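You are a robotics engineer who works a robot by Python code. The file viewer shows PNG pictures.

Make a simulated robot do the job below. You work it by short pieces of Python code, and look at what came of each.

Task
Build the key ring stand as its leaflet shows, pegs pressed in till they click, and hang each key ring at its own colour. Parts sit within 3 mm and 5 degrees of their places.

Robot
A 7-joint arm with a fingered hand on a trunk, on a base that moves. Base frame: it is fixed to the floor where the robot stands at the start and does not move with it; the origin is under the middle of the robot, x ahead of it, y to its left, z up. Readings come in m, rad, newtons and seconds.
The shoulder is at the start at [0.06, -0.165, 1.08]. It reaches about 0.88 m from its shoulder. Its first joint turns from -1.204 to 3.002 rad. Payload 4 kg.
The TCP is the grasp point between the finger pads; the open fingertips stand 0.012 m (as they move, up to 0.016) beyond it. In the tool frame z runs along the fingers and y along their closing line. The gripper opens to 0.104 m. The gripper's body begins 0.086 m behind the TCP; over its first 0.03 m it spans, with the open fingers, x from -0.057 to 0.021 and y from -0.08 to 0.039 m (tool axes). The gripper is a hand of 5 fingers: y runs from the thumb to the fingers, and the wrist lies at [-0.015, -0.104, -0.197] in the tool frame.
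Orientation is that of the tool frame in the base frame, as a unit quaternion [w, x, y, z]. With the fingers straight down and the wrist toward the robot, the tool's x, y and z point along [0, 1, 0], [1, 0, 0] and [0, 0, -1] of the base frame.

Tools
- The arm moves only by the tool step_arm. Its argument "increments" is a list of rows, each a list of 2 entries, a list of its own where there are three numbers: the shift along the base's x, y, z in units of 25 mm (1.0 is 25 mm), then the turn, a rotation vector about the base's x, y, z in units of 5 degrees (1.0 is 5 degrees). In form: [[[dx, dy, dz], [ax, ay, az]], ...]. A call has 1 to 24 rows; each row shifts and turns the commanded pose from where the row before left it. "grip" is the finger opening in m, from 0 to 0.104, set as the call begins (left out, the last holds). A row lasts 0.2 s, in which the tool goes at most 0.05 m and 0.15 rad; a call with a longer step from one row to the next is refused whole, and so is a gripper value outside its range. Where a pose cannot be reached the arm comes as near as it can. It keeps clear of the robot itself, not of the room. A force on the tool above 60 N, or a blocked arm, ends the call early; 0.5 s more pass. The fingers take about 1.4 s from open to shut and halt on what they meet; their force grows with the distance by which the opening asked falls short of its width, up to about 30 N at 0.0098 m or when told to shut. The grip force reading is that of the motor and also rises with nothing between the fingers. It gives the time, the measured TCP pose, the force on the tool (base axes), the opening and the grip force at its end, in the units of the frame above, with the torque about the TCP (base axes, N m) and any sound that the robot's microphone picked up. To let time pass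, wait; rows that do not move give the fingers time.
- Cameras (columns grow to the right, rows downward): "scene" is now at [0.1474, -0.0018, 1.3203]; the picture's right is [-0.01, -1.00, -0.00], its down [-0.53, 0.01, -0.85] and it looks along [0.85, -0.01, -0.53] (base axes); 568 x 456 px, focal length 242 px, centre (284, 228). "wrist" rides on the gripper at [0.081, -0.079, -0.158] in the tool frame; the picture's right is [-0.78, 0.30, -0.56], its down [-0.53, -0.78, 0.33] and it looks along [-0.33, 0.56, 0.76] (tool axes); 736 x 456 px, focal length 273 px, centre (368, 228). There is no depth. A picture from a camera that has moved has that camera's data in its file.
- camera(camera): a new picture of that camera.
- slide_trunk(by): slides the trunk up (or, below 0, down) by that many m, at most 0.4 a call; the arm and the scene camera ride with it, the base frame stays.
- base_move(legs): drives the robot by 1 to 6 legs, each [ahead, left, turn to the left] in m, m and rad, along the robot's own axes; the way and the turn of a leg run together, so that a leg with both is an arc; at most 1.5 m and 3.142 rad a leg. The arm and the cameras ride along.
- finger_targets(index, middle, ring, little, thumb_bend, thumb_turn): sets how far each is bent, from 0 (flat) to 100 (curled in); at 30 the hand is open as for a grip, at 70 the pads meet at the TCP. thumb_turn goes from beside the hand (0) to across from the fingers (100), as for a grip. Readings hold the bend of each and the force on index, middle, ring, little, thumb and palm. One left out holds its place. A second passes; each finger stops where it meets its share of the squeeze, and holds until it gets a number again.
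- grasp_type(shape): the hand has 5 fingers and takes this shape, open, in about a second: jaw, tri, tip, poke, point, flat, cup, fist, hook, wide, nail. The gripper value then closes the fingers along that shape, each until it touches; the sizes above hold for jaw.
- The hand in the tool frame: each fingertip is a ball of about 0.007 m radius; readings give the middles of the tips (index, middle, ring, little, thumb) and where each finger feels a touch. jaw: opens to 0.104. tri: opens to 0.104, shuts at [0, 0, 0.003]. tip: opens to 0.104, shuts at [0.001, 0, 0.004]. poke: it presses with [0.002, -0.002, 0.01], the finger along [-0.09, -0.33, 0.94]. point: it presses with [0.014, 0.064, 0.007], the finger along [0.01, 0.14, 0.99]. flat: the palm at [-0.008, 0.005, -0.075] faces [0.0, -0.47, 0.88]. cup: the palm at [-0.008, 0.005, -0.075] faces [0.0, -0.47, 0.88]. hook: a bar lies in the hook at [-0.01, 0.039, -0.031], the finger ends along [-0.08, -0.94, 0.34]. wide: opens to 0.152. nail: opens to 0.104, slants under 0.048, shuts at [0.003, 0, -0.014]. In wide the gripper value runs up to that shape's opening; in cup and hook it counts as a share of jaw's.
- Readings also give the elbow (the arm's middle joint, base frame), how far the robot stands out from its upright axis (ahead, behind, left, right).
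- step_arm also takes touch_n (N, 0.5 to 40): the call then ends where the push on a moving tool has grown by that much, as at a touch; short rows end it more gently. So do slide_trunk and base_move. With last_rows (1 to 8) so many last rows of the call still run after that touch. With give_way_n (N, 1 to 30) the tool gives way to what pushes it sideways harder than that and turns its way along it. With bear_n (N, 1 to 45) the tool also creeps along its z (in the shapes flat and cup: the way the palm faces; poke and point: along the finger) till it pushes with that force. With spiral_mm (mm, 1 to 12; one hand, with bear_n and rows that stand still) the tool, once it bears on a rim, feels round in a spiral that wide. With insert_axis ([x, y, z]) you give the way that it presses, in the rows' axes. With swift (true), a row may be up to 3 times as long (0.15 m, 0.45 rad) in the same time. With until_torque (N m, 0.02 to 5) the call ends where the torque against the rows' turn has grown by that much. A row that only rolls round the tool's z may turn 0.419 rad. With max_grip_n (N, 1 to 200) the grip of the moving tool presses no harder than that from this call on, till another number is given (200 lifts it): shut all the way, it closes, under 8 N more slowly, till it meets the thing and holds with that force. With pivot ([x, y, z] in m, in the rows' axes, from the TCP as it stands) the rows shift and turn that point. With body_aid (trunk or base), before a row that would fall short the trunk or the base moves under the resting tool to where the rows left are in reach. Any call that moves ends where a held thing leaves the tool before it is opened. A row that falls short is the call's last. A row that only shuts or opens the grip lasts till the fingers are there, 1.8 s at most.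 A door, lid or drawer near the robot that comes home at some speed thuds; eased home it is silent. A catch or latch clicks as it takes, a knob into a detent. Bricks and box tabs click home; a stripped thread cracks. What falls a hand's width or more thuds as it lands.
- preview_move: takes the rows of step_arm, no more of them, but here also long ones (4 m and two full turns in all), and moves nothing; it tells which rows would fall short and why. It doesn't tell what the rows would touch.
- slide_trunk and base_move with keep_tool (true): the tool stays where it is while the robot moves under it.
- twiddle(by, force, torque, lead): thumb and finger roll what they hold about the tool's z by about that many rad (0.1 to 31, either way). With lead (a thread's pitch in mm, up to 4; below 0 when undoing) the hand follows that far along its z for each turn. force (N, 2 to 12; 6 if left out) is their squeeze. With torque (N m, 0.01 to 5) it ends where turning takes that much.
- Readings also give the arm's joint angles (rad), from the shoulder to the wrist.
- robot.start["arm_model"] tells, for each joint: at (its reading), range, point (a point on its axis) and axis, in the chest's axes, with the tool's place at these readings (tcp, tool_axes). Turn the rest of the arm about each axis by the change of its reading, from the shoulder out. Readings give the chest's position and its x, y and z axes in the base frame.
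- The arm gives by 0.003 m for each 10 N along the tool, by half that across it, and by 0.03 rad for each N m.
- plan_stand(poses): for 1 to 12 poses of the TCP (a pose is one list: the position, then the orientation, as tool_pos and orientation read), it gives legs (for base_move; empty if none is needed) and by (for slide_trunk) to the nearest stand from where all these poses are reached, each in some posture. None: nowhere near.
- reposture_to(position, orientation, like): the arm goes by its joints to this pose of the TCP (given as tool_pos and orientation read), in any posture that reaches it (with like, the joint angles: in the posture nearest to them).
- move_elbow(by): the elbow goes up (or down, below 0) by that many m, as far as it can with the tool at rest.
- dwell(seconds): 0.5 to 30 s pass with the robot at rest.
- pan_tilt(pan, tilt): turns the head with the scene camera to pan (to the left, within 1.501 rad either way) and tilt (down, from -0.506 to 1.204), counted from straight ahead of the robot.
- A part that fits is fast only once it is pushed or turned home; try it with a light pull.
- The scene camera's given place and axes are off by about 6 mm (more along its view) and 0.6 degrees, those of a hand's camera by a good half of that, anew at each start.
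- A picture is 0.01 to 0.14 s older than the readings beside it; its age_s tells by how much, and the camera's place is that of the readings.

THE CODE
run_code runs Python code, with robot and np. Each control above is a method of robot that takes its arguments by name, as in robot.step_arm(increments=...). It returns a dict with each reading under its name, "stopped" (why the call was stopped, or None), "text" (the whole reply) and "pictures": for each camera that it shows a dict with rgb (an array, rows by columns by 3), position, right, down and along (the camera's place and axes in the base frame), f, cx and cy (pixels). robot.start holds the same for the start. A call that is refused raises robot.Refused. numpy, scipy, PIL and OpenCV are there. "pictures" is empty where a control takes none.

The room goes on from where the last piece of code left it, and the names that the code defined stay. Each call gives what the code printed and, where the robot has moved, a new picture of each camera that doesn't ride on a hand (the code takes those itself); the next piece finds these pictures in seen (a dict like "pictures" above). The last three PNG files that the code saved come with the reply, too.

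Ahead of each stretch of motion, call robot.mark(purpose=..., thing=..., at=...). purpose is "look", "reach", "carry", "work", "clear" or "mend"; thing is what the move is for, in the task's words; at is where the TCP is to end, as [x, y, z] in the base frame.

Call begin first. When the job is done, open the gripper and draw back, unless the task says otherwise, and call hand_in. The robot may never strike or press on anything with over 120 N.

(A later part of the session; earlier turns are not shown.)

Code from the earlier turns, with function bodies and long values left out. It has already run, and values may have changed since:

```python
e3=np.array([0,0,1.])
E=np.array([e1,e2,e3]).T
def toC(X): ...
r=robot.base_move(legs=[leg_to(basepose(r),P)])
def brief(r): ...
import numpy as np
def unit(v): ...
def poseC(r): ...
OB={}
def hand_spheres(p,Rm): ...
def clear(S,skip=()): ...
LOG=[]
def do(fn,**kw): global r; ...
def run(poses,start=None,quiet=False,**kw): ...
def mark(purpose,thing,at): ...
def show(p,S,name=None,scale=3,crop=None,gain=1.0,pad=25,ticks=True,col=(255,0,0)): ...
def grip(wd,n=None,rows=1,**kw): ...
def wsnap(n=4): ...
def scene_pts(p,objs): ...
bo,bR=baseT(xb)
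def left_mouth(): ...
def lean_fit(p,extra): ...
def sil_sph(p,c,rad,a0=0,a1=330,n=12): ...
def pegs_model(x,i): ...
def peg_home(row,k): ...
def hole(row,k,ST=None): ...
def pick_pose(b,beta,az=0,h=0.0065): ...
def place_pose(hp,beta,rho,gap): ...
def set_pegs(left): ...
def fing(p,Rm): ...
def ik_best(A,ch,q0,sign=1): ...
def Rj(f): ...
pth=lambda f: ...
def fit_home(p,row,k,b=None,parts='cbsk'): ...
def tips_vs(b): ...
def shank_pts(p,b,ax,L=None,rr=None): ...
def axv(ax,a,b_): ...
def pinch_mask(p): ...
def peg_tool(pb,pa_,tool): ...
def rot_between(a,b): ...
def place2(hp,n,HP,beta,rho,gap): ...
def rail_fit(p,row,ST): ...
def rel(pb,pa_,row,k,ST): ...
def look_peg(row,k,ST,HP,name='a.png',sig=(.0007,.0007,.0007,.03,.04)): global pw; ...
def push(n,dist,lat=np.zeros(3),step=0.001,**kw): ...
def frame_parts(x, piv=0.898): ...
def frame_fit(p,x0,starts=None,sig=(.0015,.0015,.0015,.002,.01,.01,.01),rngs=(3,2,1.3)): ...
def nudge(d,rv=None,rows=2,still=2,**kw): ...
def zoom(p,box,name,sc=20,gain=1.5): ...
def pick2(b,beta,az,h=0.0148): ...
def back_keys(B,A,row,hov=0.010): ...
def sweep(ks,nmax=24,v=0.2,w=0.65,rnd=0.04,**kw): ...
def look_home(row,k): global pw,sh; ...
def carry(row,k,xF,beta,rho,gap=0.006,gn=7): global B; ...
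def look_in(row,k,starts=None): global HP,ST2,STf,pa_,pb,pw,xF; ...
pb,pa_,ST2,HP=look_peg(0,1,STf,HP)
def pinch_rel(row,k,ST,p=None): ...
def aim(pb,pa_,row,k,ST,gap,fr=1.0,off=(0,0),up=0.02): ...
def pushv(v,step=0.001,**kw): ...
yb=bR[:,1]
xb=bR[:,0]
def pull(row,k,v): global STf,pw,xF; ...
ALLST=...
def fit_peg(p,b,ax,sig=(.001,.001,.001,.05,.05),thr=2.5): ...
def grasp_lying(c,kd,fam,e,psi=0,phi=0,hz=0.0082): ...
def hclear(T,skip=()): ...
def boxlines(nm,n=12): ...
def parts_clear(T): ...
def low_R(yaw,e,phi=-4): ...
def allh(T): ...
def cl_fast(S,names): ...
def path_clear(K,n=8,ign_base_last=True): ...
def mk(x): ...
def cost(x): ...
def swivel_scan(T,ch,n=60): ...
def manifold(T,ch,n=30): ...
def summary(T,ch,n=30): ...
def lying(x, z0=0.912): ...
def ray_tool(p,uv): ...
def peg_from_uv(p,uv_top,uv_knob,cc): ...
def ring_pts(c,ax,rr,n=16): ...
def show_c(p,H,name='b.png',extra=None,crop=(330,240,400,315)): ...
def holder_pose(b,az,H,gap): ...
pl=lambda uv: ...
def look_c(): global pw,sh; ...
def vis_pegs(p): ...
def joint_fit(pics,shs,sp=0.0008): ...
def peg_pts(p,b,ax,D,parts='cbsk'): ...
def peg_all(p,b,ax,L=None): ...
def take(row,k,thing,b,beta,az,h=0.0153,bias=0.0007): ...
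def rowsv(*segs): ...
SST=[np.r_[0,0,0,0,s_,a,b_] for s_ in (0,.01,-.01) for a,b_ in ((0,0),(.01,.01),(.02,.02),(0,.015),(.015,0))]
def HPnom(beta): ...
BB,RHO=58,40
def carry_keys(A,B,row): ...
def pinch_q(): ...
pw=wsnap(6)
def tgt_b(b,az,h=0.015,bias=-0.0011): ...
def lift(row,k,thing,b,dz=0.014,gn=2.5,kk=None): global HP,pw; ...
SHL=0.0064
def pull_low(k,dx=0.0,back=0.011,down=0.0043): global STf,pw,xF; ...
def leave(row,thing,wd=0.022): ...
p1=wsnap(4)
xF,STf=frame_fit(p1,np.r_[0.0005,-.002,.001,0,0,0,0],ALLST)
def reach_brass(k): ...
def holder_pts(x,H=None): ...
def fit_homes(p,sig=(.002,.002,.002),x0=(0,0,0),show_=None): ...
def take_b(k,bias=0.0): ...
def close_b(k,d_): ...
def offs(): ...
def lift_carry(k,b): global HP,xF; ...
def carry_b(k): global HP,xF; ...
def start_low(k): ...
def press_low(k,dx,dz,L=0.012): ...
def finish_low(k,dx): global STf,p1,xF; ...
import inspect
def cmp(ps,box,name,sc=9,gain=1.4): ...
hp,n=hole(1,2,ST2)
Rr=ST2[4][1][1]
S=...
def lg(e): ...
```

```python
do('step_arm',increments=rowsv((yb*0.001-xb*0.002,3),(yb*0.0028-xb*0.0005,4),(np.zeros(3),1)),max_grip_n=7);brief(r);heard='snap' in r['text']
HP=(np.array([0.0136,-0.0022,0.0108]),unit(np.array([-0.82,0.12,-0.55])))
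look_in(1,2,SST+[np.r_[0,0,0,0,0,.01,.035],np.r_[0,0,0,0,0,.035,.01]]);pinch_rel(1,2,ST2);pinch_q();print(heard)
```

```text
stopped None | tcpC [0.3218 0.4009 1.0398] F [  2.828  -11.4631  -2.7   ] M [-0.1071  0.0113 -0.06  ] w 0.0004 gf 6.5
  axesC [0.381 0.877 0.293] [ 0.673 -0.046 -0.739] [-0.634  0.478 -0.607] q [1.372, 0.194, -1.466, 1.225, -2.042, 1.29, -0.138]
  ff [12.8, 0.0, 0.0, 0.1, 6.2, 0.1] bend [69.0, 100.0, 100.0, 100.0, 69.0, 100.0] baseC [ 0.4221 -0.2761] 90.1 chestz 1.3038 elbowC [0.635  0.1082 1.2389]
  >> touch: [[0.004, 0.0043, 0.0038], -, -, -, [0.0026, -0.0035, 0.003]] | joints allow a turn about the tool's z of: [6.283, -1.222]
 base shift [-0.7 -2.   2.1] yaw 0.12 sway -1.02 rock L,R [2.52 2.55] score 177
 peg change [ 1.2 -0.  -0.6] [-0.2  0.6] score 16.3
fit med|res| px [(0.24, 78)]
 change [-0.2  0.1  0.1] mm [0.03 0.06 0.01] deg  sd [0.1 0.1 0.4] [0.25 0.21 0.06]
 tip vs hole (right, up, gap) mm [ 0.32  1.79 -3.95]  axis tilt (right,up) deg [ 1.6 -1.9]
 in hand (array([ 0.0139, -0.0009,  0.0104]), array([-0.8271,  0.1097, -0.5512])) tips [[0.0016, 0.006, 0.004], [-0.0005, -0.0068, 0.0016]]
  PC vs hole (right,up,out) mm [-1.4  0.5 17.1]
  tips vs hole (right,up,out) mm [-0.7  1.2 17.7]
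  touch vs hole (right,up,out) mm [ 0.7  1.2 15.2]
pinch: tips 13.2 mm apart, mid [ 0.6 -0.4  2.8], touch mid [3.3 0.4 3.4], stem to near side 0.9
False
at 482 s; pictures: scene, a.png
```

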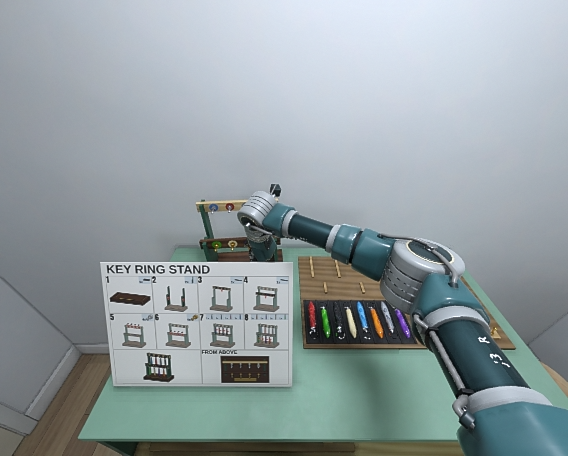

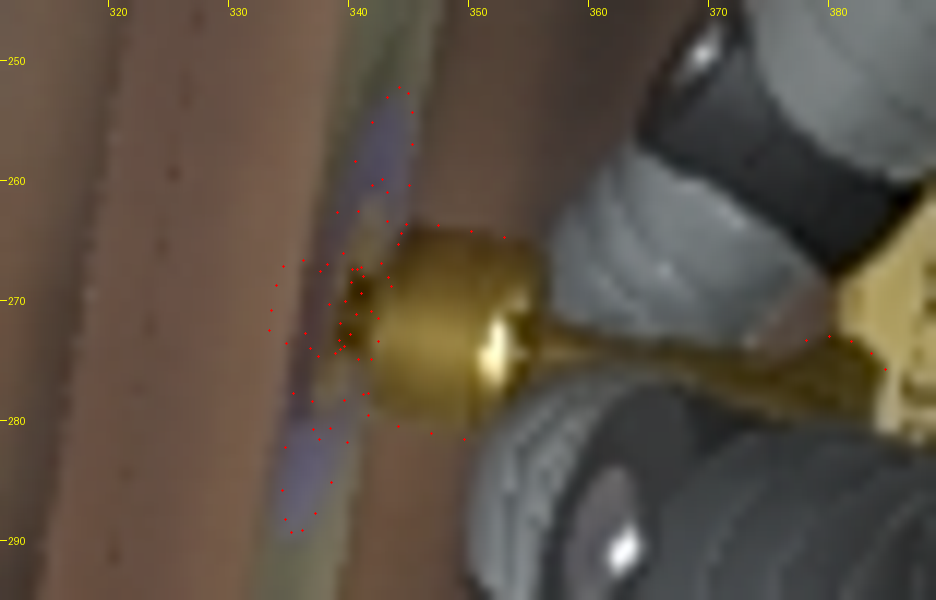

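```python
do('step_arm',increments=rowsv((yb*0.0005-e3*0.0013+xb*0.0002,3),(yb*0.0015,3),(np.zeros(3),1)),max_grip_n=7);brief(r);heard='snap' in r['text']
look_in(1,2,SST+[np.r_[0,0,0,0,0,.01,.035],np.r_[0,0,0,0,0,.035,.01]]);pinch_rel(1,2,ST2);pinch_q();print(heard)
```

```text
stopped None | tcpC [0.3227 0.4048 1.0382] F [  1.2922 -10.4427  -2.5   ] M [-0.0454 -0.0232 -0.05  ] w 0.0004 gf 7.2
  axesC [0.378 0.878 0.292] [ 0.672 -0.044 -0.739] [-0.636  0.476 -0.607] q [1.372, 0.19, -1.466, 1.211, -2.04, 1.285, -0.145]
  ff [11.8, 0.1, 0.0, 0.1, 5.9, 0.1] bend [69.0, 100.0, 100.0, 100.0, 69.0, 100.0] baseC [ 0.4221 -0.276 ] 90.1 chestz 1.3038 elbowC [0.6348 0.1165 1.2376]
  >> touch: [[0.004, 0.004, 0.0048], -, -, -, [0.0023, -0.0026, 0.0028]] | joints allow a turn about the tool's z of: [6.283, -1.222] | heard: snap
 base shift [-0.5 -2.6  2.8] yaw 0.08 sway -0.93 rock L,R [2.57 2.63] score 176
 peg change [ 0.2 -0.3 -0.2] [-0.5  1.4] score 15.5
fit med|res| px [(0.22, 78)]
 change [-0.3  0.1  0.2] mm [ 0.1   0.01 -0.04] deg  sd [0.2 0.1 0.4] [0.25 0.2  0.06]
 tip vs hole (right, up, gap) mm [-0.14  0.44 -6.77]  axis tilt (right,up) deg [ 0.3 -1.3]
 in hand (array([ 0.0136, -0.0006,  0.0102]), array([-0.8343,  0.0859, -0.5446])) tips [[0.0008, 0.0073, 0.0035], [-0.0005, -0.0068, 0.0016]]
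  PC vs hole (right,up,out) mm [-2.1 -0.6 14. ]
  tips vs hole (right,up,out) mm [-1.  -0.3 15.1]
  touch vs hole (right,up,out) mm [-0.1 -0.4 12. ]
pinch: tips 14.3 mm apart, mid [0.2 0.3 2.6], touch mid [3.2 0.7 3.8], stem to near side 0.5
True
at 484 s; pictures: scene, a.png
```

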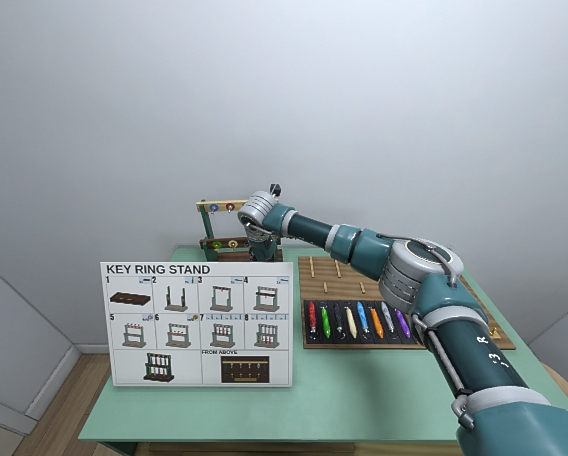

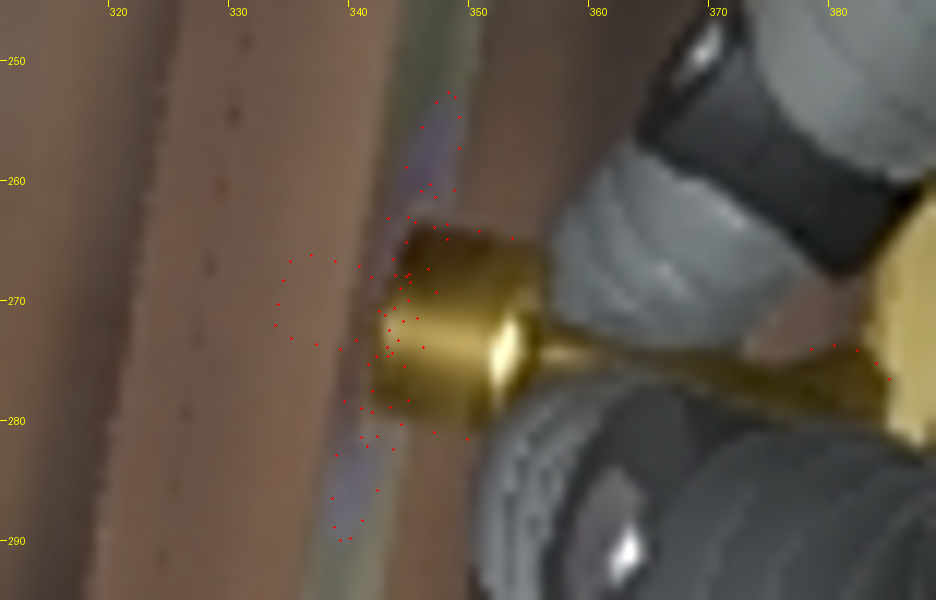

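```python
def finish_low(k,dx,back=0.0128,down=0.0058):
    global xF,STf,p1
    pull_low(k,dx=dx,back=back,down=down)
    leave(1,'brass peg');p1=wsnap(4)
    xF,STf=frame_fit(p1,np.r_[0.0005,-.002,.001,0,0,0,0],ALLST)
    show(p1,scene_pts(p1,STf),'c.png',scale=2.2,crop=(150,60,560,456),gain=1.3)
    hp,n=hole(1,k);OB[f'bp{k}']=(hp+n*0.0155,bR.copy(),np.array([0.005,0.0155,0.005]))
finish_low(2,0.003,back=0.0142,down=0.0052)
```

```text
stopped None | tcpC [0.3268 0.3951 1.0338] F [-0.9294  1.8155  0.1   ] M [-0.022   0.0042  0.02  ] w 0.0 gf 2.9
  axesC [0.384 0.874 0.299] [ 0.669 -0.041 -0.742] [-0.636  0.485 -0.6  ] q [1.361, 0.223, -1.475, 1.286, -2.063, 1.286, -0.098]
  ff [2.4, 0.0, 0.0, 0.0, 2.4, 0.0] bend [69.0, 97.0, 99.0, 100.0, 69.0, 100.0] baseC [ 0.422  -0.2758] 90.0 chestz 1.3039 elbowC [0.6427 0.109  1.2353]
  >> touch: [[0.0023, -0.0002, 0.0018], -, -, -, [0.0021, -0.0029, 0.0015]] | joints allow a turn about the tool's z of: [6.283, -1.222]
 base shift [ 0.  -3.2  1.3] yaw 0.07 sway 0.09 rock L,R [0.29 0.19] score 157
  PC vs hole (right,up,out) mm [-2.1 -2.5 16.9]
  tips vs hole (right,up,out) mm [-2.7 -1.  16.2]
  touch vs hole (right,up,out) mm [-0.7  0.2 16.6]
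stopped None | tcpC [0.3506 0.3884 1.056 ] F [-1.2237 -0.4502  0.    ] M [0.0234 0.0274 0.    ] w 0.0214 gf 0.1
  axesC [0.382 0.875 0.298] [ 0.669 -0.04  -0.742] [-0.637  0.483 -0.601] q [1.388, 0.3, -1.456, 1.375, -2.037, 1.323, -0.099]
  ff [0.0, 0.0, 0.0, 0.1, 0.1, 0.1] bend [61.0, 93.0, 95.0, 96.0, 62.0, 100.0] baseC [ 0.4221 -0.276 ] 90.1 chestz 1.3035 elbowC [0.6658 0.109  1.2461]
  >> joints allow a turn about the tool's z of: [6.283, -1.222]
 base shift [-0.  -3.8  0.5] yaw 0.02 sway -0.02 rock L,R [0.1  0.17] score 195
at 487 s; pictures: scene, b.png, c.png
```

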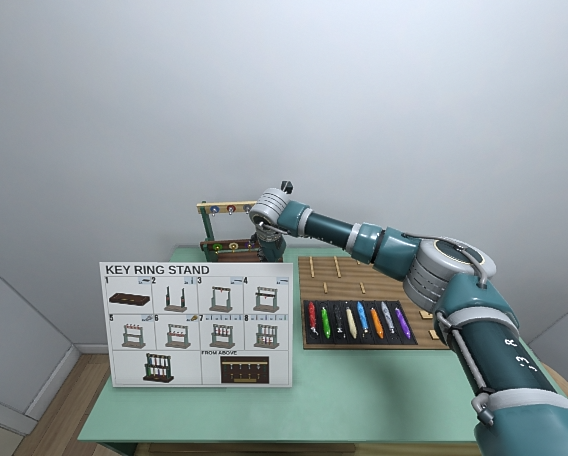

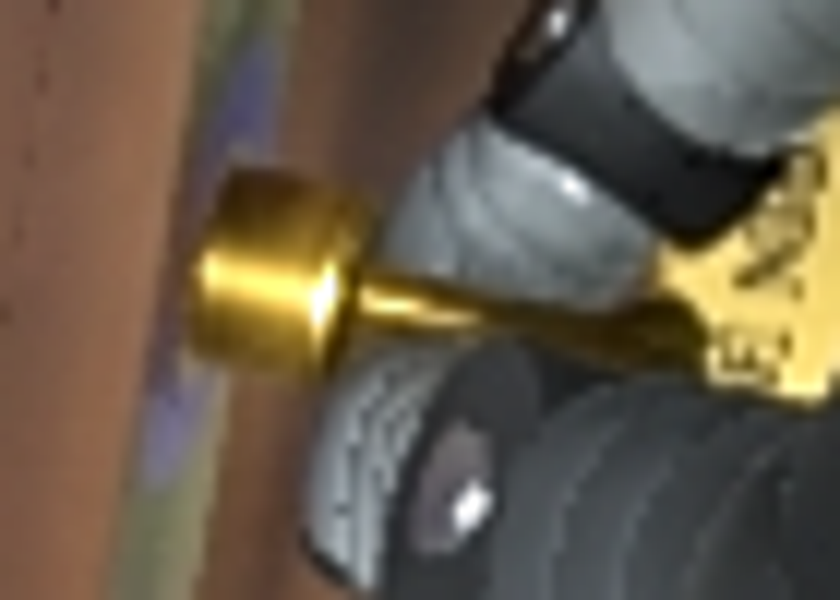

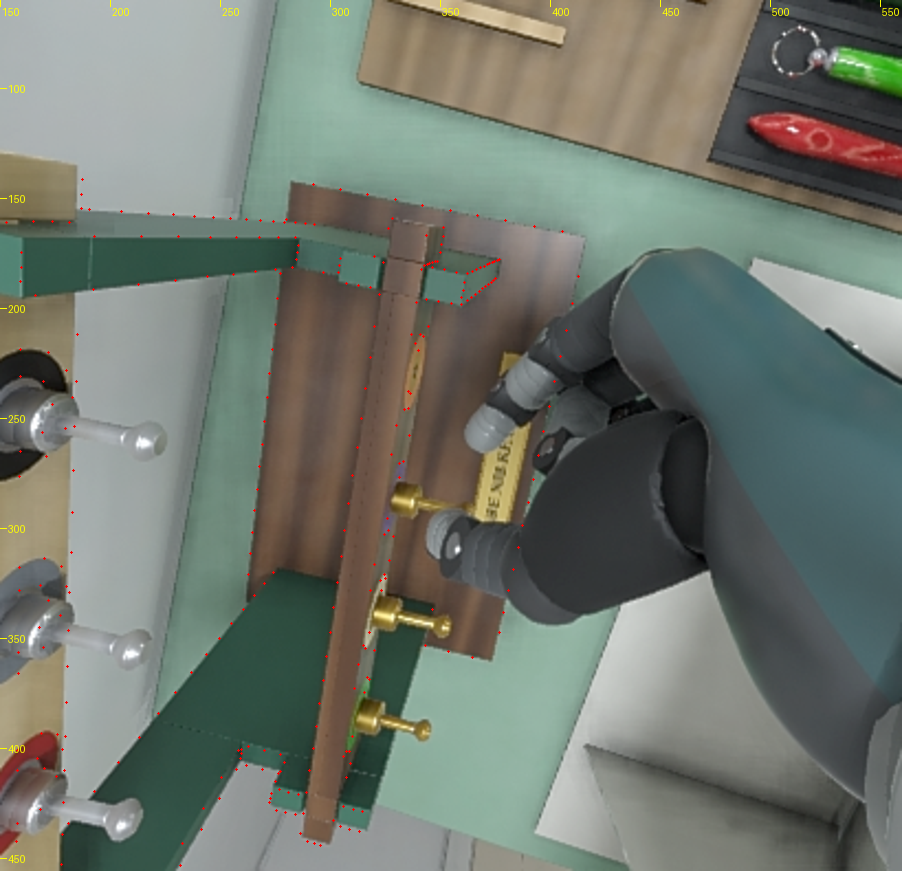

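```python
pR2=p1
ps=reach_brass(3);run(ps); sh=np.array([-.0015,.002,.0018]); b,d_=take_b(3,bias=0.0002)
```

```text
check: n 26 arm (0.061, 'leaflet', 0) hand (0.028, 'counter', 25) ikerr 0.0 jmargin 0.66 q end [ 0.43  1.46 -1.27  1.16  0.59  0.84 -0.31] elbow [ 0.925 -0.187  1.254]
 fingers (0.022, 'PR0')
stopped None | tcpC [0.9845 0.1998 0.925 ] F [-0.207  -0.3703  0.3   ] M [0.0042 0.022  0.02  ] w 0.0214 gf 0.0
  axesC [-0.302 -0.455 -0.838] [-0.925  0.353  0.142] [ 0.231  0.818 -0.527] q [0.34, 1.464, -1.168, 1.176, 0.576, 0.817, -0.314]
  ff [0.0, 0.1, 0.1, 0.0, 0.0, 0.0] bend [61.0, 93.0, 95.0, 96.0, 62.0, 100.0] baseC [ 0.4221 -0.276 ] 90.1 chestz 1.3024 elbowC [ 0.9227 -0.1914  1.256 ]
  >> joints allow a turn about the tool's z of: [2.793, -2.793]
 pegs shift [-2.6  0.3  2. ] sd [0.1 0.2 0.2] score 36 of 53
 tips (along closing, across, height) mm [[18.7, -0.7, 28.5], [-18.5, -0.6, 24.1]]
 move [ -0.5   0.2 -10.7]
 pegs shift [-1.1  1.6  1.2] sd [0.1 0.3 0.2] score 31 of 53
 tips (along closing, across, height) mm [[20.3, -2.2, 18.0], [-16.8, -2.1, 13.7]]
 residual [ 0.5 -1.7 -0.3]
at 495 s; pictures: scene, a.png
```

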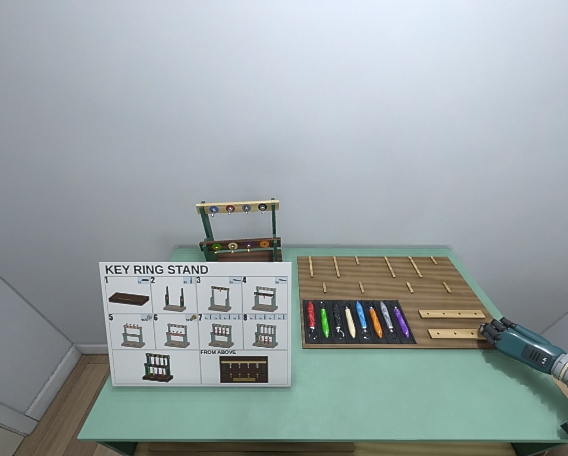

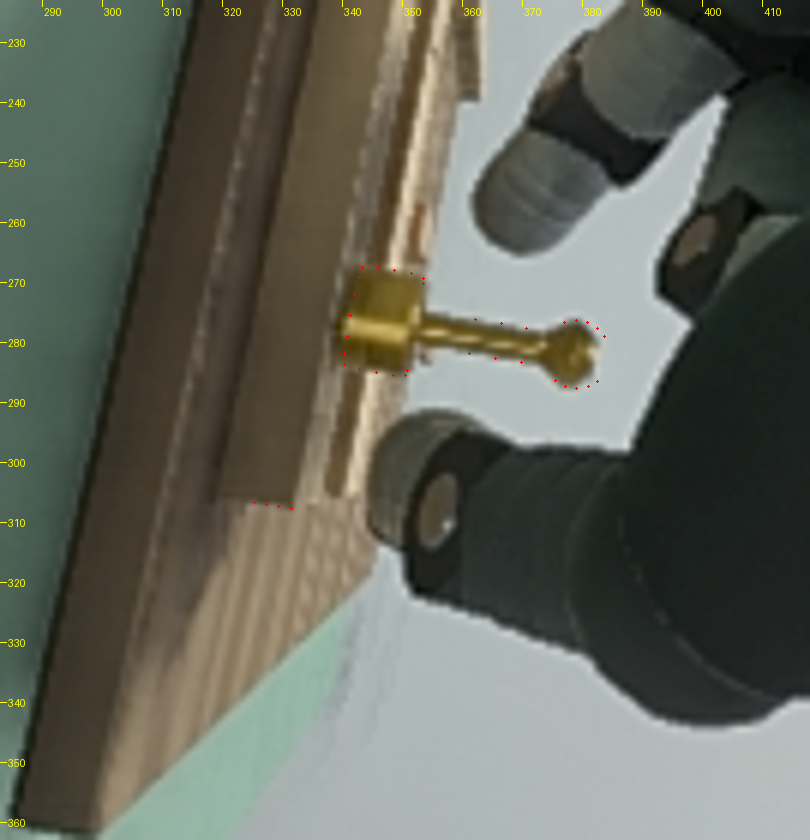

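```python
b=close_b(3,d_*np.array([1,0.9,0])+[0,0,0.0002])
```

```text
stopped None | tcpC [0.9848 0.1995 0.9152] F [-0.5646 -0.5755 -0.3   ] M [ 0.0123 -0.0069 -0.01  ] w 0.0001 gf 3.1
  axesC [-0.302 -0.455 -0.838] [-0.925  0.353  0.142] [ 0.231  0.818 -0.527] q [0.335, 1.438, -1.168, 1.147, 0.571, 0.827, -0.319]
  ff [4.6, 0.0, 0.0, 0.0, 4.5, 0.0] bend [68.0, 96.0, 98.0, 99.0, 70.0, 100.0] baseC [ 0.4221 -0.276 ] 90.1 chestz 1.3024 elbowC [ 0.9211 -0.1885  1.2452]
  >> mean force: [-0.23, -0.27, 0.38] | touch: [[0.0005, 0.0012, 0.005], -, -, -, [0.0005, -0.0033, 0.0048]] | joints allow a turn about the tool's z of: [2.793, -2.793]
 pegs shift [-3.1  1.7  1.1] sd [0.1 0.2 0.2] score 25 of 53
 tips (along closing, across, height) mm [[6.6, -0.3, 16.0], [-7.9, -0.5, 16.4]]
pinch: tips 14.5 mm apart, mid [ 0.4 -1.5  4.2], touch mid [ 0.5 -1.   4.9], stem to near side -0.5
at 497 s; pictures: scene, a.png, b.png
```

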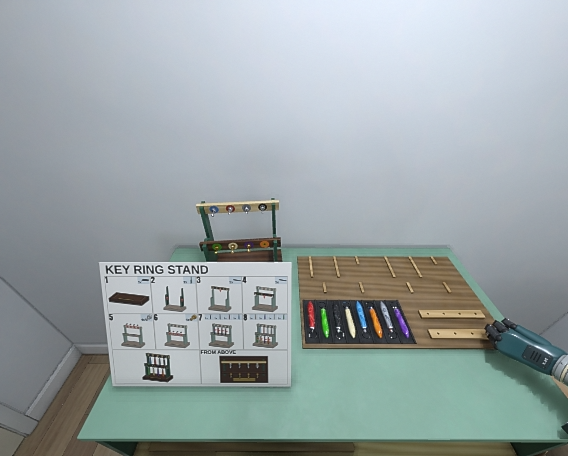

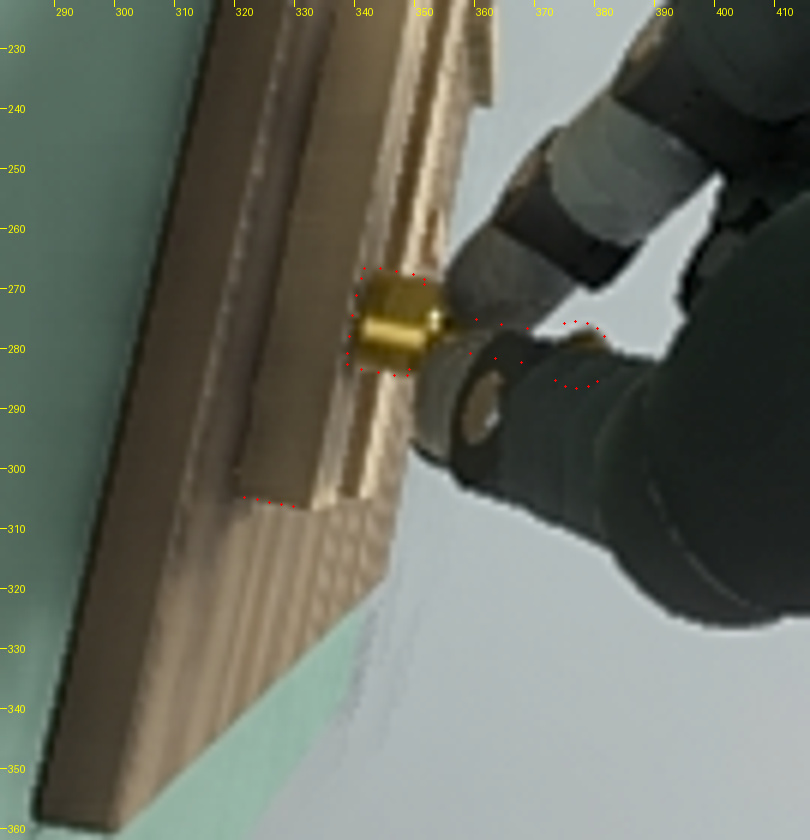

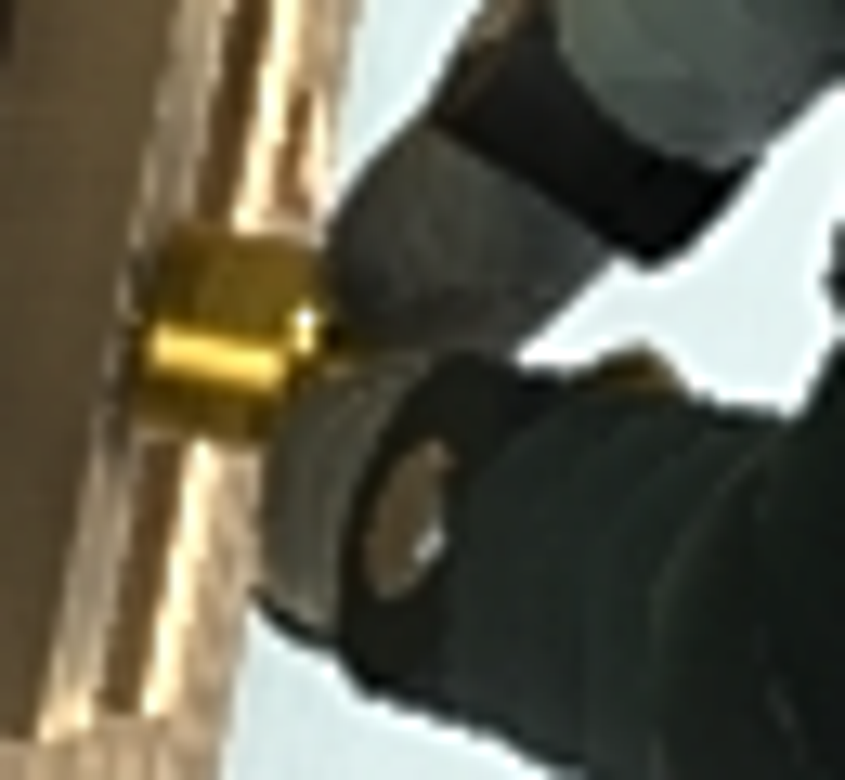

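```python
pA=pw
for i in range(3):
    do('dwell',seconds=0.5);pinch_q()
pB=wsnap(4);cmp([pA,pB],(325,255,395,295),'a.png',12,1.8)
```

```text
pinch: tips 14.5 mm apart, mid [ 0.4 -1.5  4.2], touch mid [ 0.6 -1.2  5.1], stem to near side -0.6
pinch: tips 14.5 mm apart, mid [ 0.4 -1.5  4.2], touch mid [ 0.4 -1.   4.5], stem to near side -0.2
pinch: tips 14.5 mm apart, mid [ 0.4 -1.5  4.2], touch mid [ 0.6 -0.8  5.2], stem to near side -0.7
at 499 s; pictures: scene, a.png
```

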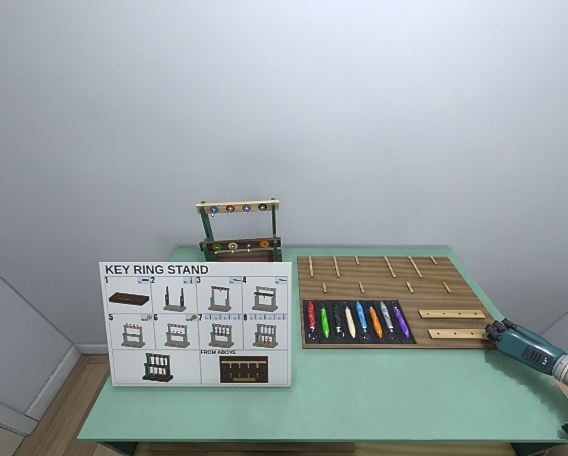

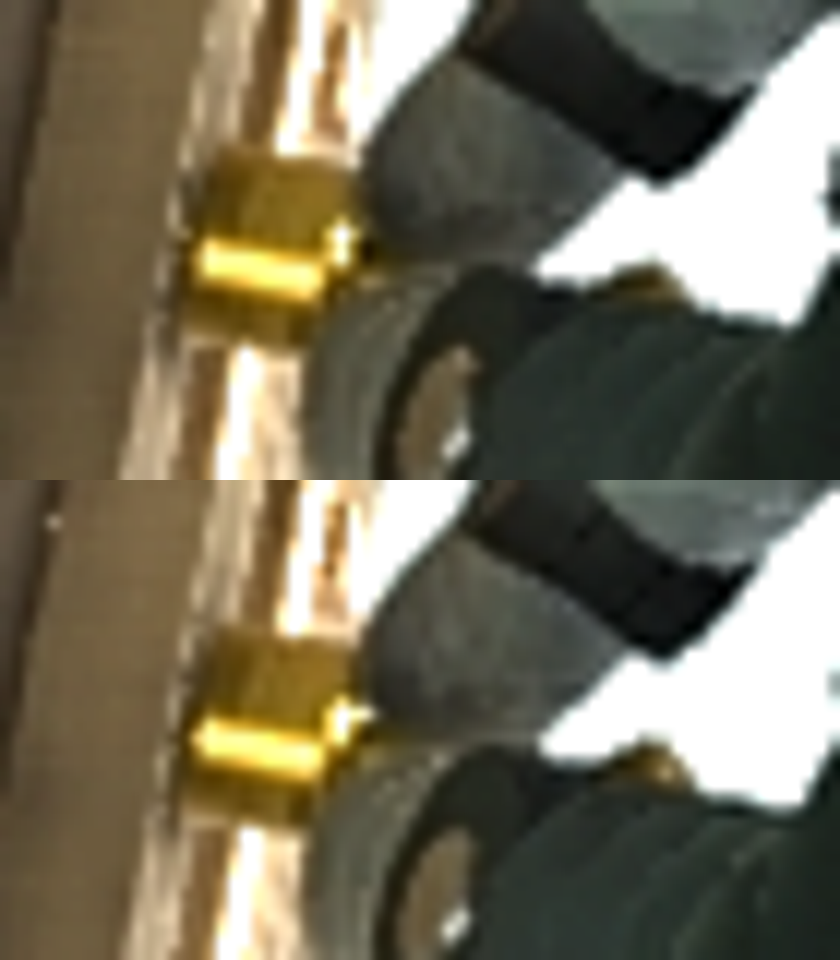

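```python
for i,e in enumerate(LOG):
    d=e[1]
    if 'touch' not in d or not d['touch'] or d['touch'][0] is None or d['touch'][4] is None or d['t']<240: continue
    P=toC(d['tool_pos']);T=np.array(d['fingertips'])[[0,4]];t=np.array([d['touch'][0],d['touch'][4]])
    if P[0]>0.7 or i in (104,117,128,147,165,178,192):
        be=np.radians(BB if d['t']>385 else 30);u=np.array([np.cos(be),0,-np.sin(be)])
        print(i,d['t'],(P*1000).round(0),'touch',(t.mean(0)*1000).round(1),'near abs',round(t.mean(0)@u*1000,1),'tips near',round(T.mean(0)@u*1000,1),'y',round(T.mean(0)[1]*1000,1),'sep',round(np.linalg.norm(T[0]-T[1])*1000,1),d['finger forces'][0])
```

```text
102 258.2 [893. 262. 915.] touch [ 1.4 -2.   5.4] near abs -1.5 tips near -1.5 y -1.4 sep 16.4 1.8
103 260.1 [892. 261. 937.] touch [ 1.1 -1.2  4.7] near abs -1.4 tips near -1.3 y -1.8 sep 15.9 2.2
104 265.3 [ 273.  445. 1130.] touch [0.3 0.  3.4] near abs -1.4 tips near -1.4 y -1.2 sep 14.7 3.1
113 284.3 [941. 261. 917.] touch [-0.4  0.7  2. ] near abs -1.4 tips near 1.0 y 0.7 sep 16.5 0.6
115 287.5 [939. 263. 916.] touch [ 2.2 -2.8  5.4] near abs -0.8 tips near 0.0 y -2.2 sep 15.3 3.8
116 289.4 [939. 262. 936.] touch [ 2.8 -2.2  4.3] near abs 0.3 tips near -0.3 y -2.3 sep 15.5 3.1
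117 294.6 [ 323.  442. 1131.] touch [ 3.2 -0.7  3. ] near abs 1.2 tips near -0.8 y -1.7 sep 15.1 2.9
126 313.9 [987. 261. 918.] touch [-0.2 -2.8  4.2] near abs -2.3 tips near -0.8 y -4.3 sep 13.5 5.6
127 315.7 [988. 262. 938.] touch [ 0.4 -3.1  4.3] near abs -1.8 tips near -0.8 y -4.3 sep 13.5 4.2
128 321.2 [ 367.  444. 1130.] touch [-0.2 -2.2  4.2] near abs -2.3 tips near -1.0 y -3.6 sep 12.1 3.7
139 352.8 [852. 267. 924.] touch [ 1.  -2.4  3.5] near abs -0.9 tips near -1.9 y -2.4 sep 23.7 3.0
140 353.8 [852. 266. 912.] touch [ 0.9 -2.   4.1] near abs -1.2 tips near -1.9 y -2.4 sep 23.7 3.0
141 355.9 [852. 265. 909.] touch [-0.3 -3.2  5.4] near abs -3.0 tips near -1.1 y -1.7 sep 23.7 2.6
145 363.6 [849. 263. 915.] touch [ 2.2 -1.2  4.9] near abs -0.5 tips near -1.1 y -1.1 sep 15.7 3.8
146 365.5 [849. 264. 937.] touch [ 1.8 -1.3  4. ] near abs -0.5 tips near -1.1 y -1.5 sep 14.1 3.0
147 370.8 [ 368.  450. 1128.] touch [ 1.8 -0.3  3.8] near abs -0.4 tips near -1.1 y -1.5 sep 14.1 2.9
155 390.6 [847. 203. 916.] touch [ 2.3 -2.1  2.5] near abs -0.9 tips near -2.7 y -2.3 sep 14.3 5.1
156 392.3 [848. 202. 929.] touch [ 2.6 -2.3  1.2] near abs 0.4 tips near -2.0 y -2.9 sep 13.0 3.8
157 394.4 [846. 205. 922.] touch [ 2.6 -1.6 -1.8] near abs 2.9 tips near -2.5 y -2.2 sep 11.2 3.4
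158 395.9 [846. 208. 915.] touch [ 2.2 -2.9 -2. ] near abs 2.8 tips near -2.6 y -3.2 sep 13.2 2.7
160 399.8 [844. 201. 916.] touch [ 1.9 -4.   5.5] near abs -3.7 tips near -2.3 y -4.2 sep 14.1 5.2
162 403.5 [847. 202. 916.] touch [ 1.3 -1.2  4.4] near abs -3.0 tips near -2.5 y -2.1 sep 16.3 4.2
163 404.9 [846. 201. 930.] touch [ 2.1 -0.8  3.2] near abs -1.6 tips near -2.3 y -2.0 sep 16.4 3.5
165 411.7 [ 231.  377. 1034.] touch [ 1.8 -0.8  3.8] near abs -2.3 tips near -2.3 y -2.0 sep 16.4 3.4
174 431.8 [894. 203. 915.] touch [ 0.8 -0.8  4.2] near abs -3.2 tips near -3.1 y -1.3 sep 15.6 4.0
175 433.1 [892. 203. 930.] touch [0.4 0.1 4.2] near abs -3.4 tips near -2.8 y -0.2 sep 14.1 3.6
176 434.6 [892. 203. 930.] touch [1.1 0.1 4.4] near abs -3.2 tips near -2.8 y -0.2 sep 14.1 3.6
178 441.1 [ 282.  380. 1036.] touch [ 1.7 -1.2  4.6] near abs -2.9 tips near -3.0 y -1.2 sep 15.5 3.8
187 462.2 [940. 202. 914.] touch [ 2.7 -0.7  4. ] near abs -2.0 tips near -2.9 y -1.2 sep 14.8 3.0
188 463.6 [938. 202. 927.] touch [ 1.4 -1.7  2.2] near abs -1.2 tips near -3.0 y -2.1 sep 16.1 2.6
189 464.6 [938. 202. 927.] touch [ 1.8 -1.5  2.7] near abs -1.3 tips near -3.0 y -2.1 sep 16.1 2.6
190 465.6 [938. 202. 927.] touch [ 1.8 -1.8  2.9] near abs -1.5 tips near -3.0 y -2.1 sep 16.1 2.6
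191 469.4 [ 726.  321. 1056.] touch [ 2.2 -1.1  3.2] near abs -1.6 tips near -3.0 y -2.1 sep 16.1 2.8
192 472.5 [ 329.  384. 1035.] touch [ 2. -1.  3.] near abs -1.6 tips near -3.0 y -2.1 sep 16.1 2.6
204 497.0 [985. 199. 915.] touch [ 0.5 -1.   4.9] near abs -3.9 tips near -3.4 y -1.5 sep 14.5 4.6
205 497.5 [985. 199. 915.] touch [ 0.6 -1.2  5.1] near abs -4.0 tips near -3.4 y -1.5 sep 14.5 4.6
206 498.0 [985. 199. 915.] touch [ 0.4 -1.   4.5] near abs -3.6 tips near -3.4 y -1.5 sep 14.5 4.7
207 498.5 [985. 199. 915.] touch [ 0.6 -0.8  5.2] near abs -4.1 tips near -3.4 y -1.5 sep 14.5 4.6
at 499 s; pictures: none, as the robot has not moved
```

```python
mark('mend','brass peg',poseC(r)[0]+[0.0005,0.0012,0])
do('step_arm',increments=rowsv((np.zeros(3),2),(np.array([0.0005,0.0012,0]),1),(np.zeros(3),1)),grip=0.016);brief(r)
b=look_home(1,3)
mark('reach','brass peg',poseC(r)[0])
grip(0,5,rows=5)
b=look_home(1,3);pinch_q();zoom(pw,(330,250,395,310),'b.png',13,1.4)
```

```text
stopped None | tcpC [0.9856 0.2014 0.9148] F [ 0.6318 -0.0291  0.1   ] M [ 0.022  -0.0042  0.    ] w 0.0159 gf 0.0
  axesC [-0.302 -0.455 -0.838] [-0.925  0.353  0.142] [ 0.231  0.818 -0.527] q [0.339, 1.435, -1.166, 1.14, 0.564, 0.827, -0.312]
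  ff [0.0, 0.0, 0.1, 0.0, 0.0, 0.1] bend [63.0, 93.0, 95.0, 96.0, 64.0, 100.0] baseC [ 0.4221 -0.276 ] 90.1 chestz 1.3024 elbowC [ 0.9226 -0.1918  1.2446]
  >> joints allow a turn about the tool's z of: [2.793, -2.793]
 pegs shift [-1.7  1.2  1. ] sd [0.1 0.2 0.2] score 34 of 53
 tips (along closing, across, height) mm [[15.4, -2.1, 19.0], [-15.8, -0.4, 14.6]]
stopped None | tcpC [0.9854 0.2012 0.915 ] F [-0.0108  1.1401  0.    ] M [ 0.0123 -0.0069 -0.01  ] w 0.0 gf 2.3
  axesC [-0.302 -0.455 -0.838] [-0.925  0.353  0.142] [ 0.231  0.818 -0.527] q [0.339, 1.435, -1.166, 1.141, 0.565, 0.827, -0.314]
  ff [3.7, 0.0, 0.0, 0.1, 3.7, 0.0] bend [68.0, 97.0, 98.0, 99.0, 70.0, 100.0] baseC [ 0.4221 -0.276 ] 90.0 chestz 1.3024 elbowC [ 0.9226 -0.1918  1.2446]
  >> mean force: [-0.01, 0.09, 0.14] | touch: [[0.0022, 0.0018, 0.0024], -, -, -, [0.0003, -0.0039, 0.0032]] | joints allow a turn about the tool's z of: [2.793, -2.793]
 pegs shift [-1.7  0.7  0.9] sd [0.1 0.2 0.2] score 30 of 53
 tips (along closing, across, height) mm [[6.4, -1.9, 16.8], [-8.3, -1.1, 17.2]]
pinch: tips 14.7 mm apart, mid [-0.  -1.7  3.3], touch mid [ 1.2 -1.   2.8], stem to near side 1.1
at 502 s; pictures: scene, a.png, b.png
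```

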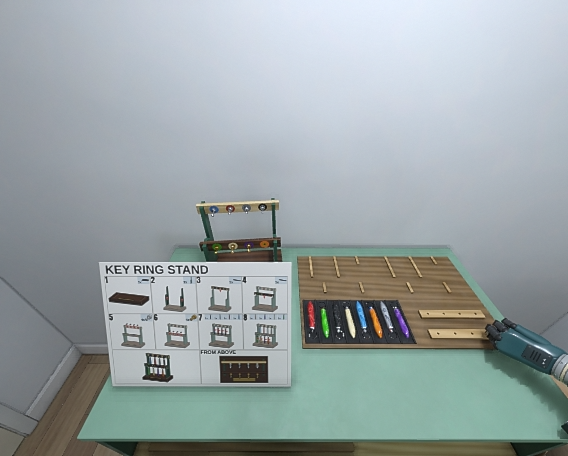

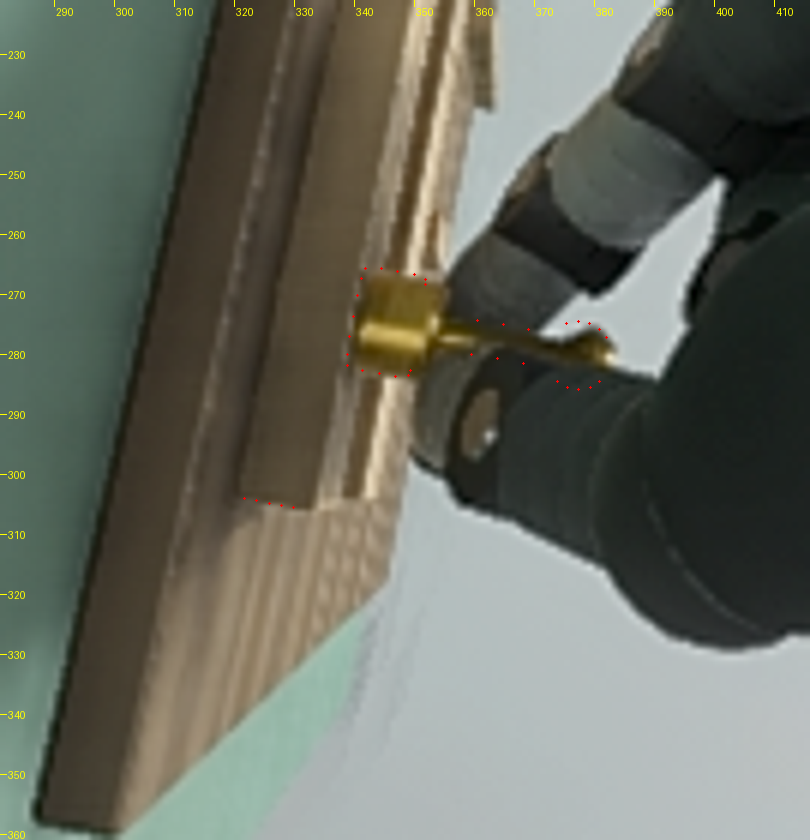

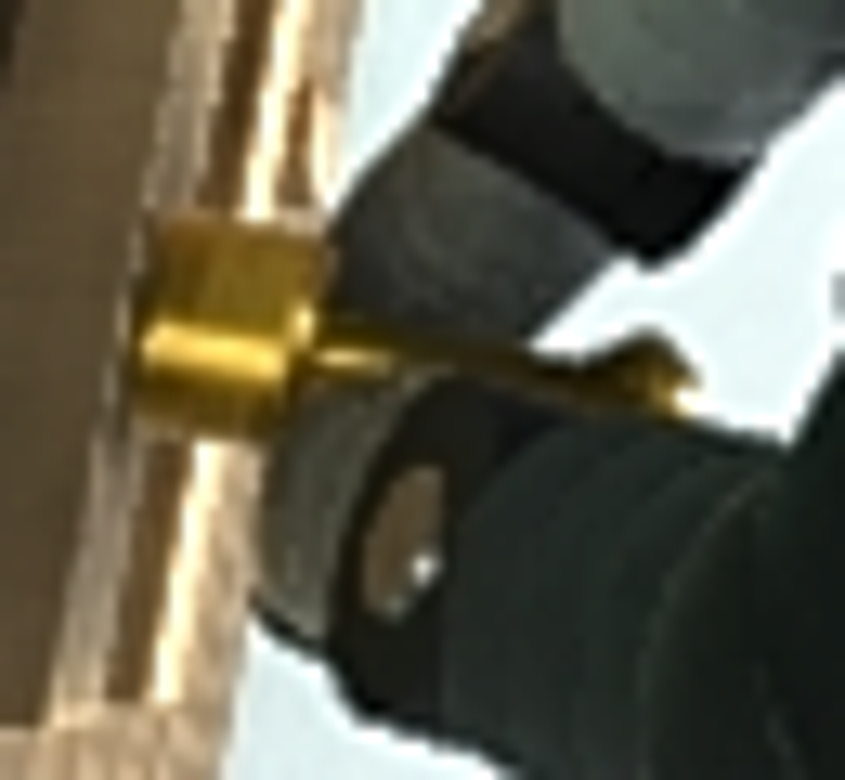

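```python
lift(1,3,'brass peg',b)
pA=pw
do('dwell',seconds=1.0);pinch_q();pB=wsnap(4);cmp([pA,pB],(325,255,395,295),'a.png',12)
```

```text
stopped None | tcpC [0.9854 0.2003 0.9293] F [-0.9078 -0.4647  1.2   ] M [ 0.0358  0.0205 -0.02  ] w 0.0 gf 2.2
  axesC [-0.302 -0.455 -0.838] [-0.925  0.353  0.142] [ 0.231  0.818 -0.527] q [0.339, 1.477, -1.161, 1.19, 0.574, 0.812, -0.309]
  ff [3.5, 0.0, 0.2, 0.0, 3.3, 0.0] bend [67.0, 97.0, 99.0, 99.0, 70.0, 100.0] baseC [ 0.4221 -0.276 ] 90.1 chestz 1.3024 elbowC [ 0.9226 -0.1956  1.2583]
  >> touch: [[0.0019, 0.0016, 0.0034], -, -, -, [0.0014, -0.004, 0.0036]] | joints allow a turn about the tool's z of: [2.793, -2.793]
 peg change [ 0.3 -0.4  0.3] [-0.2  0.9] score 16.5
 in hand (array([ 0.015 , -0.0036,  0.0106]), array([-0.8425,  0.1251, -0.5239])) tips [[0.0018, 0.0061, 0.0053], [-0.0004, -0.009, 0.0029]]
pinch: tips 15.4 mm apart, mid [ 0.7 -1.4  4.1], touch mid [ 1.6 -1.2  3.5], stem to near side 1.0
pinch: tips 15.4 mm apart, mid [ 0.7 -1.4  4.1], touch mid [ 1.2 -0.8  3.4], stem to near side 0.9
at 505 s; pictures: scene, a.png
```

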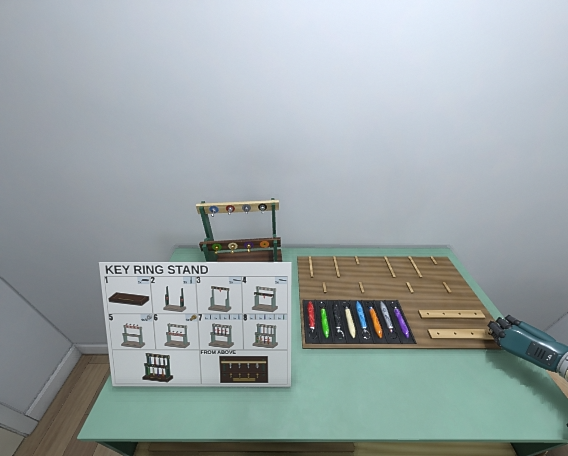

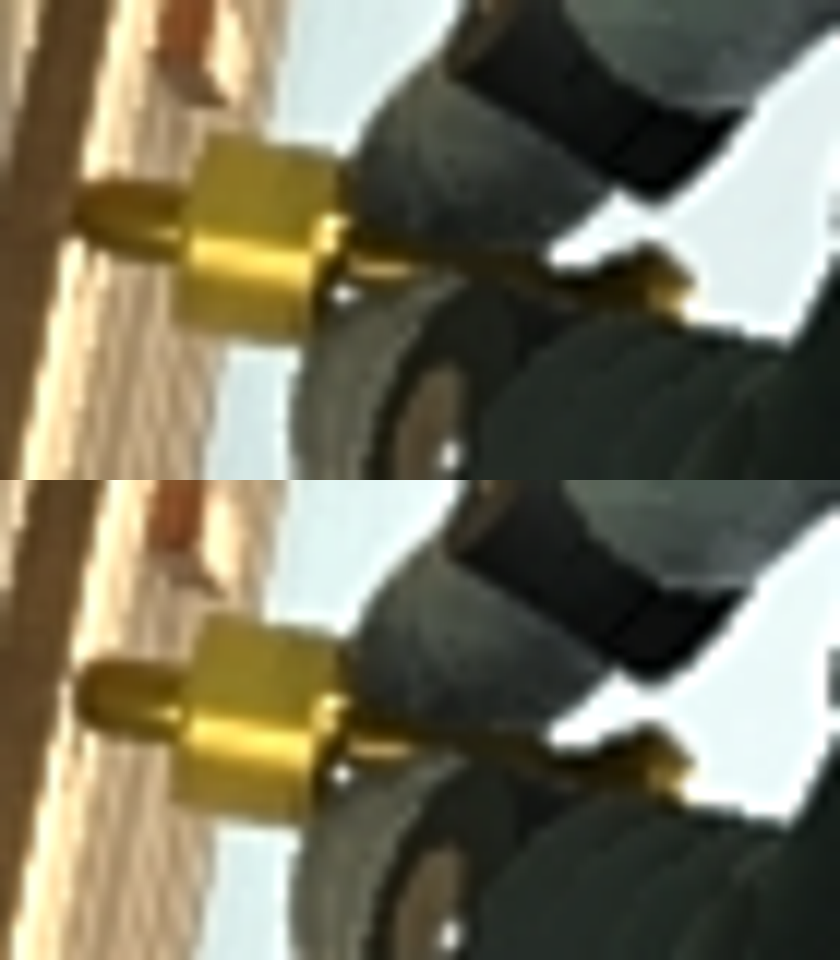

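```python
HP0=HP
HPt=(HP[0],unit(0.6*HP[1]+0.4*np.array([-0.843,0.08,-0.532])));HP=HPt
ps=carry(1,3,np.r_[0.0005,-0.002,0.0005,0,0,0.003,0.003],BB,RHO,gap=0.005);cl=min(clear(fing(*T)) for T in ps[2:]);print(cl)
Pf,Rf=ps[-1];print('pressed',clear(fing(Pf+yb*0.011,Rf)),clear(hand_spheres(Pf+yb*0.011,Rf)))
HP=HP0
if cl[0]>0.006: carry_b(3)
```

```text
check: n 26 arm (0.038, 'leaflet', 25) hand (0.027, 'leaflet', 25) ikerr 0.0 jmargin 0.61 q end [ 1.32  0.33 -1.41  1.36 -2.07  1.33 -0.16] elbow [0.684 0.099 1.223]
(0.016, 'PR0')
pressed (0.006, 'PR0') (0.037, 'leaflet')
check: n 26 arm (0.038, 'leaflet', 25) hand (0.027, 'leaflet', 25) ikerr 0.0 jmargin 0.61 q end [ 1.32  0.33 -1.41  1.36 -2.07  1.33 -0.16] elbow [0.684 0.099 1.223]
(0.016, 'PR0')
stopped None | tcpC [0.3759 0.3897 1.0338] F [ 1.0875  0.9313 -0.5   ] M [-0.0096 -0.0027 -0.01  ] w 0.0 gf 2.4
  axesC [0.378 0.88  0.286] [ 0.679 -0.054 -0.732] [-0.63   0.471 -0.618] q [1.353, 0.347, -1.457, 1.379, -2.039, 1.304, -0.143]
  ff [3.2, 0.1, 0.0, 0.0, 3.1, 0.0] bend [67.0, 96.0, 99.0, 99.0, 70.0, 100.0] baseC [ 0.4221 -0.276 ] 90.0 chestz 1.3044 elbowC [0.6851 0.1016 1.2341]
  >> touch: [[0.0017, 0.0011, 0.003], -, -, -, [0.0008, -0.0025, 0.003]] | joints allow a turn about the tool's z of: [6.283, -1.047]
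pinch: tips 15.4 mm apart, mid [ 0.7 -1.4  4.1], touch mid [ 1.2 -0.7  3. ], stem to near side 1.2
 base shift [ 0.5 -1.9  0.6] yaw 0.03 sway 0.07 rock L,R [0.11 0.21] score 176
 peg change [ 0.2 -0.  -0.2] [ 0.4 -0.8] score 20.2
fit med|res| px [(0.21, 73)]
 change [ 0.1 -0.1 -0.5] mm [ 0.01 -0.03 -0.06] deg  sd [0.2 0.1 0.5] [0.26 0.26 0.08]
 tip vs hole (right, up, gap) mm [-0.62  2.11  4.66]  axis tilt (right,up) deg [ 1.2 -0.1]
 in hand (array([ 0.015 , -0.0033,  0.0106]), array([-0.8381,  0.1205, -0.5321])) tips [[0.0018, 0.0061, 0.0053], [-0.0004, -0.009, 0.0029]]
  PC vs hole (right,up,out) mm [-1.1 -0.1 27.1]
  tips vs hole (right,up,out) mm [-1.8  0.6 26.8]
  touch vs hole (right,up,out) mm [-0.4  0.9 26.9]
at 511 s; pictures: scene, a.png
```

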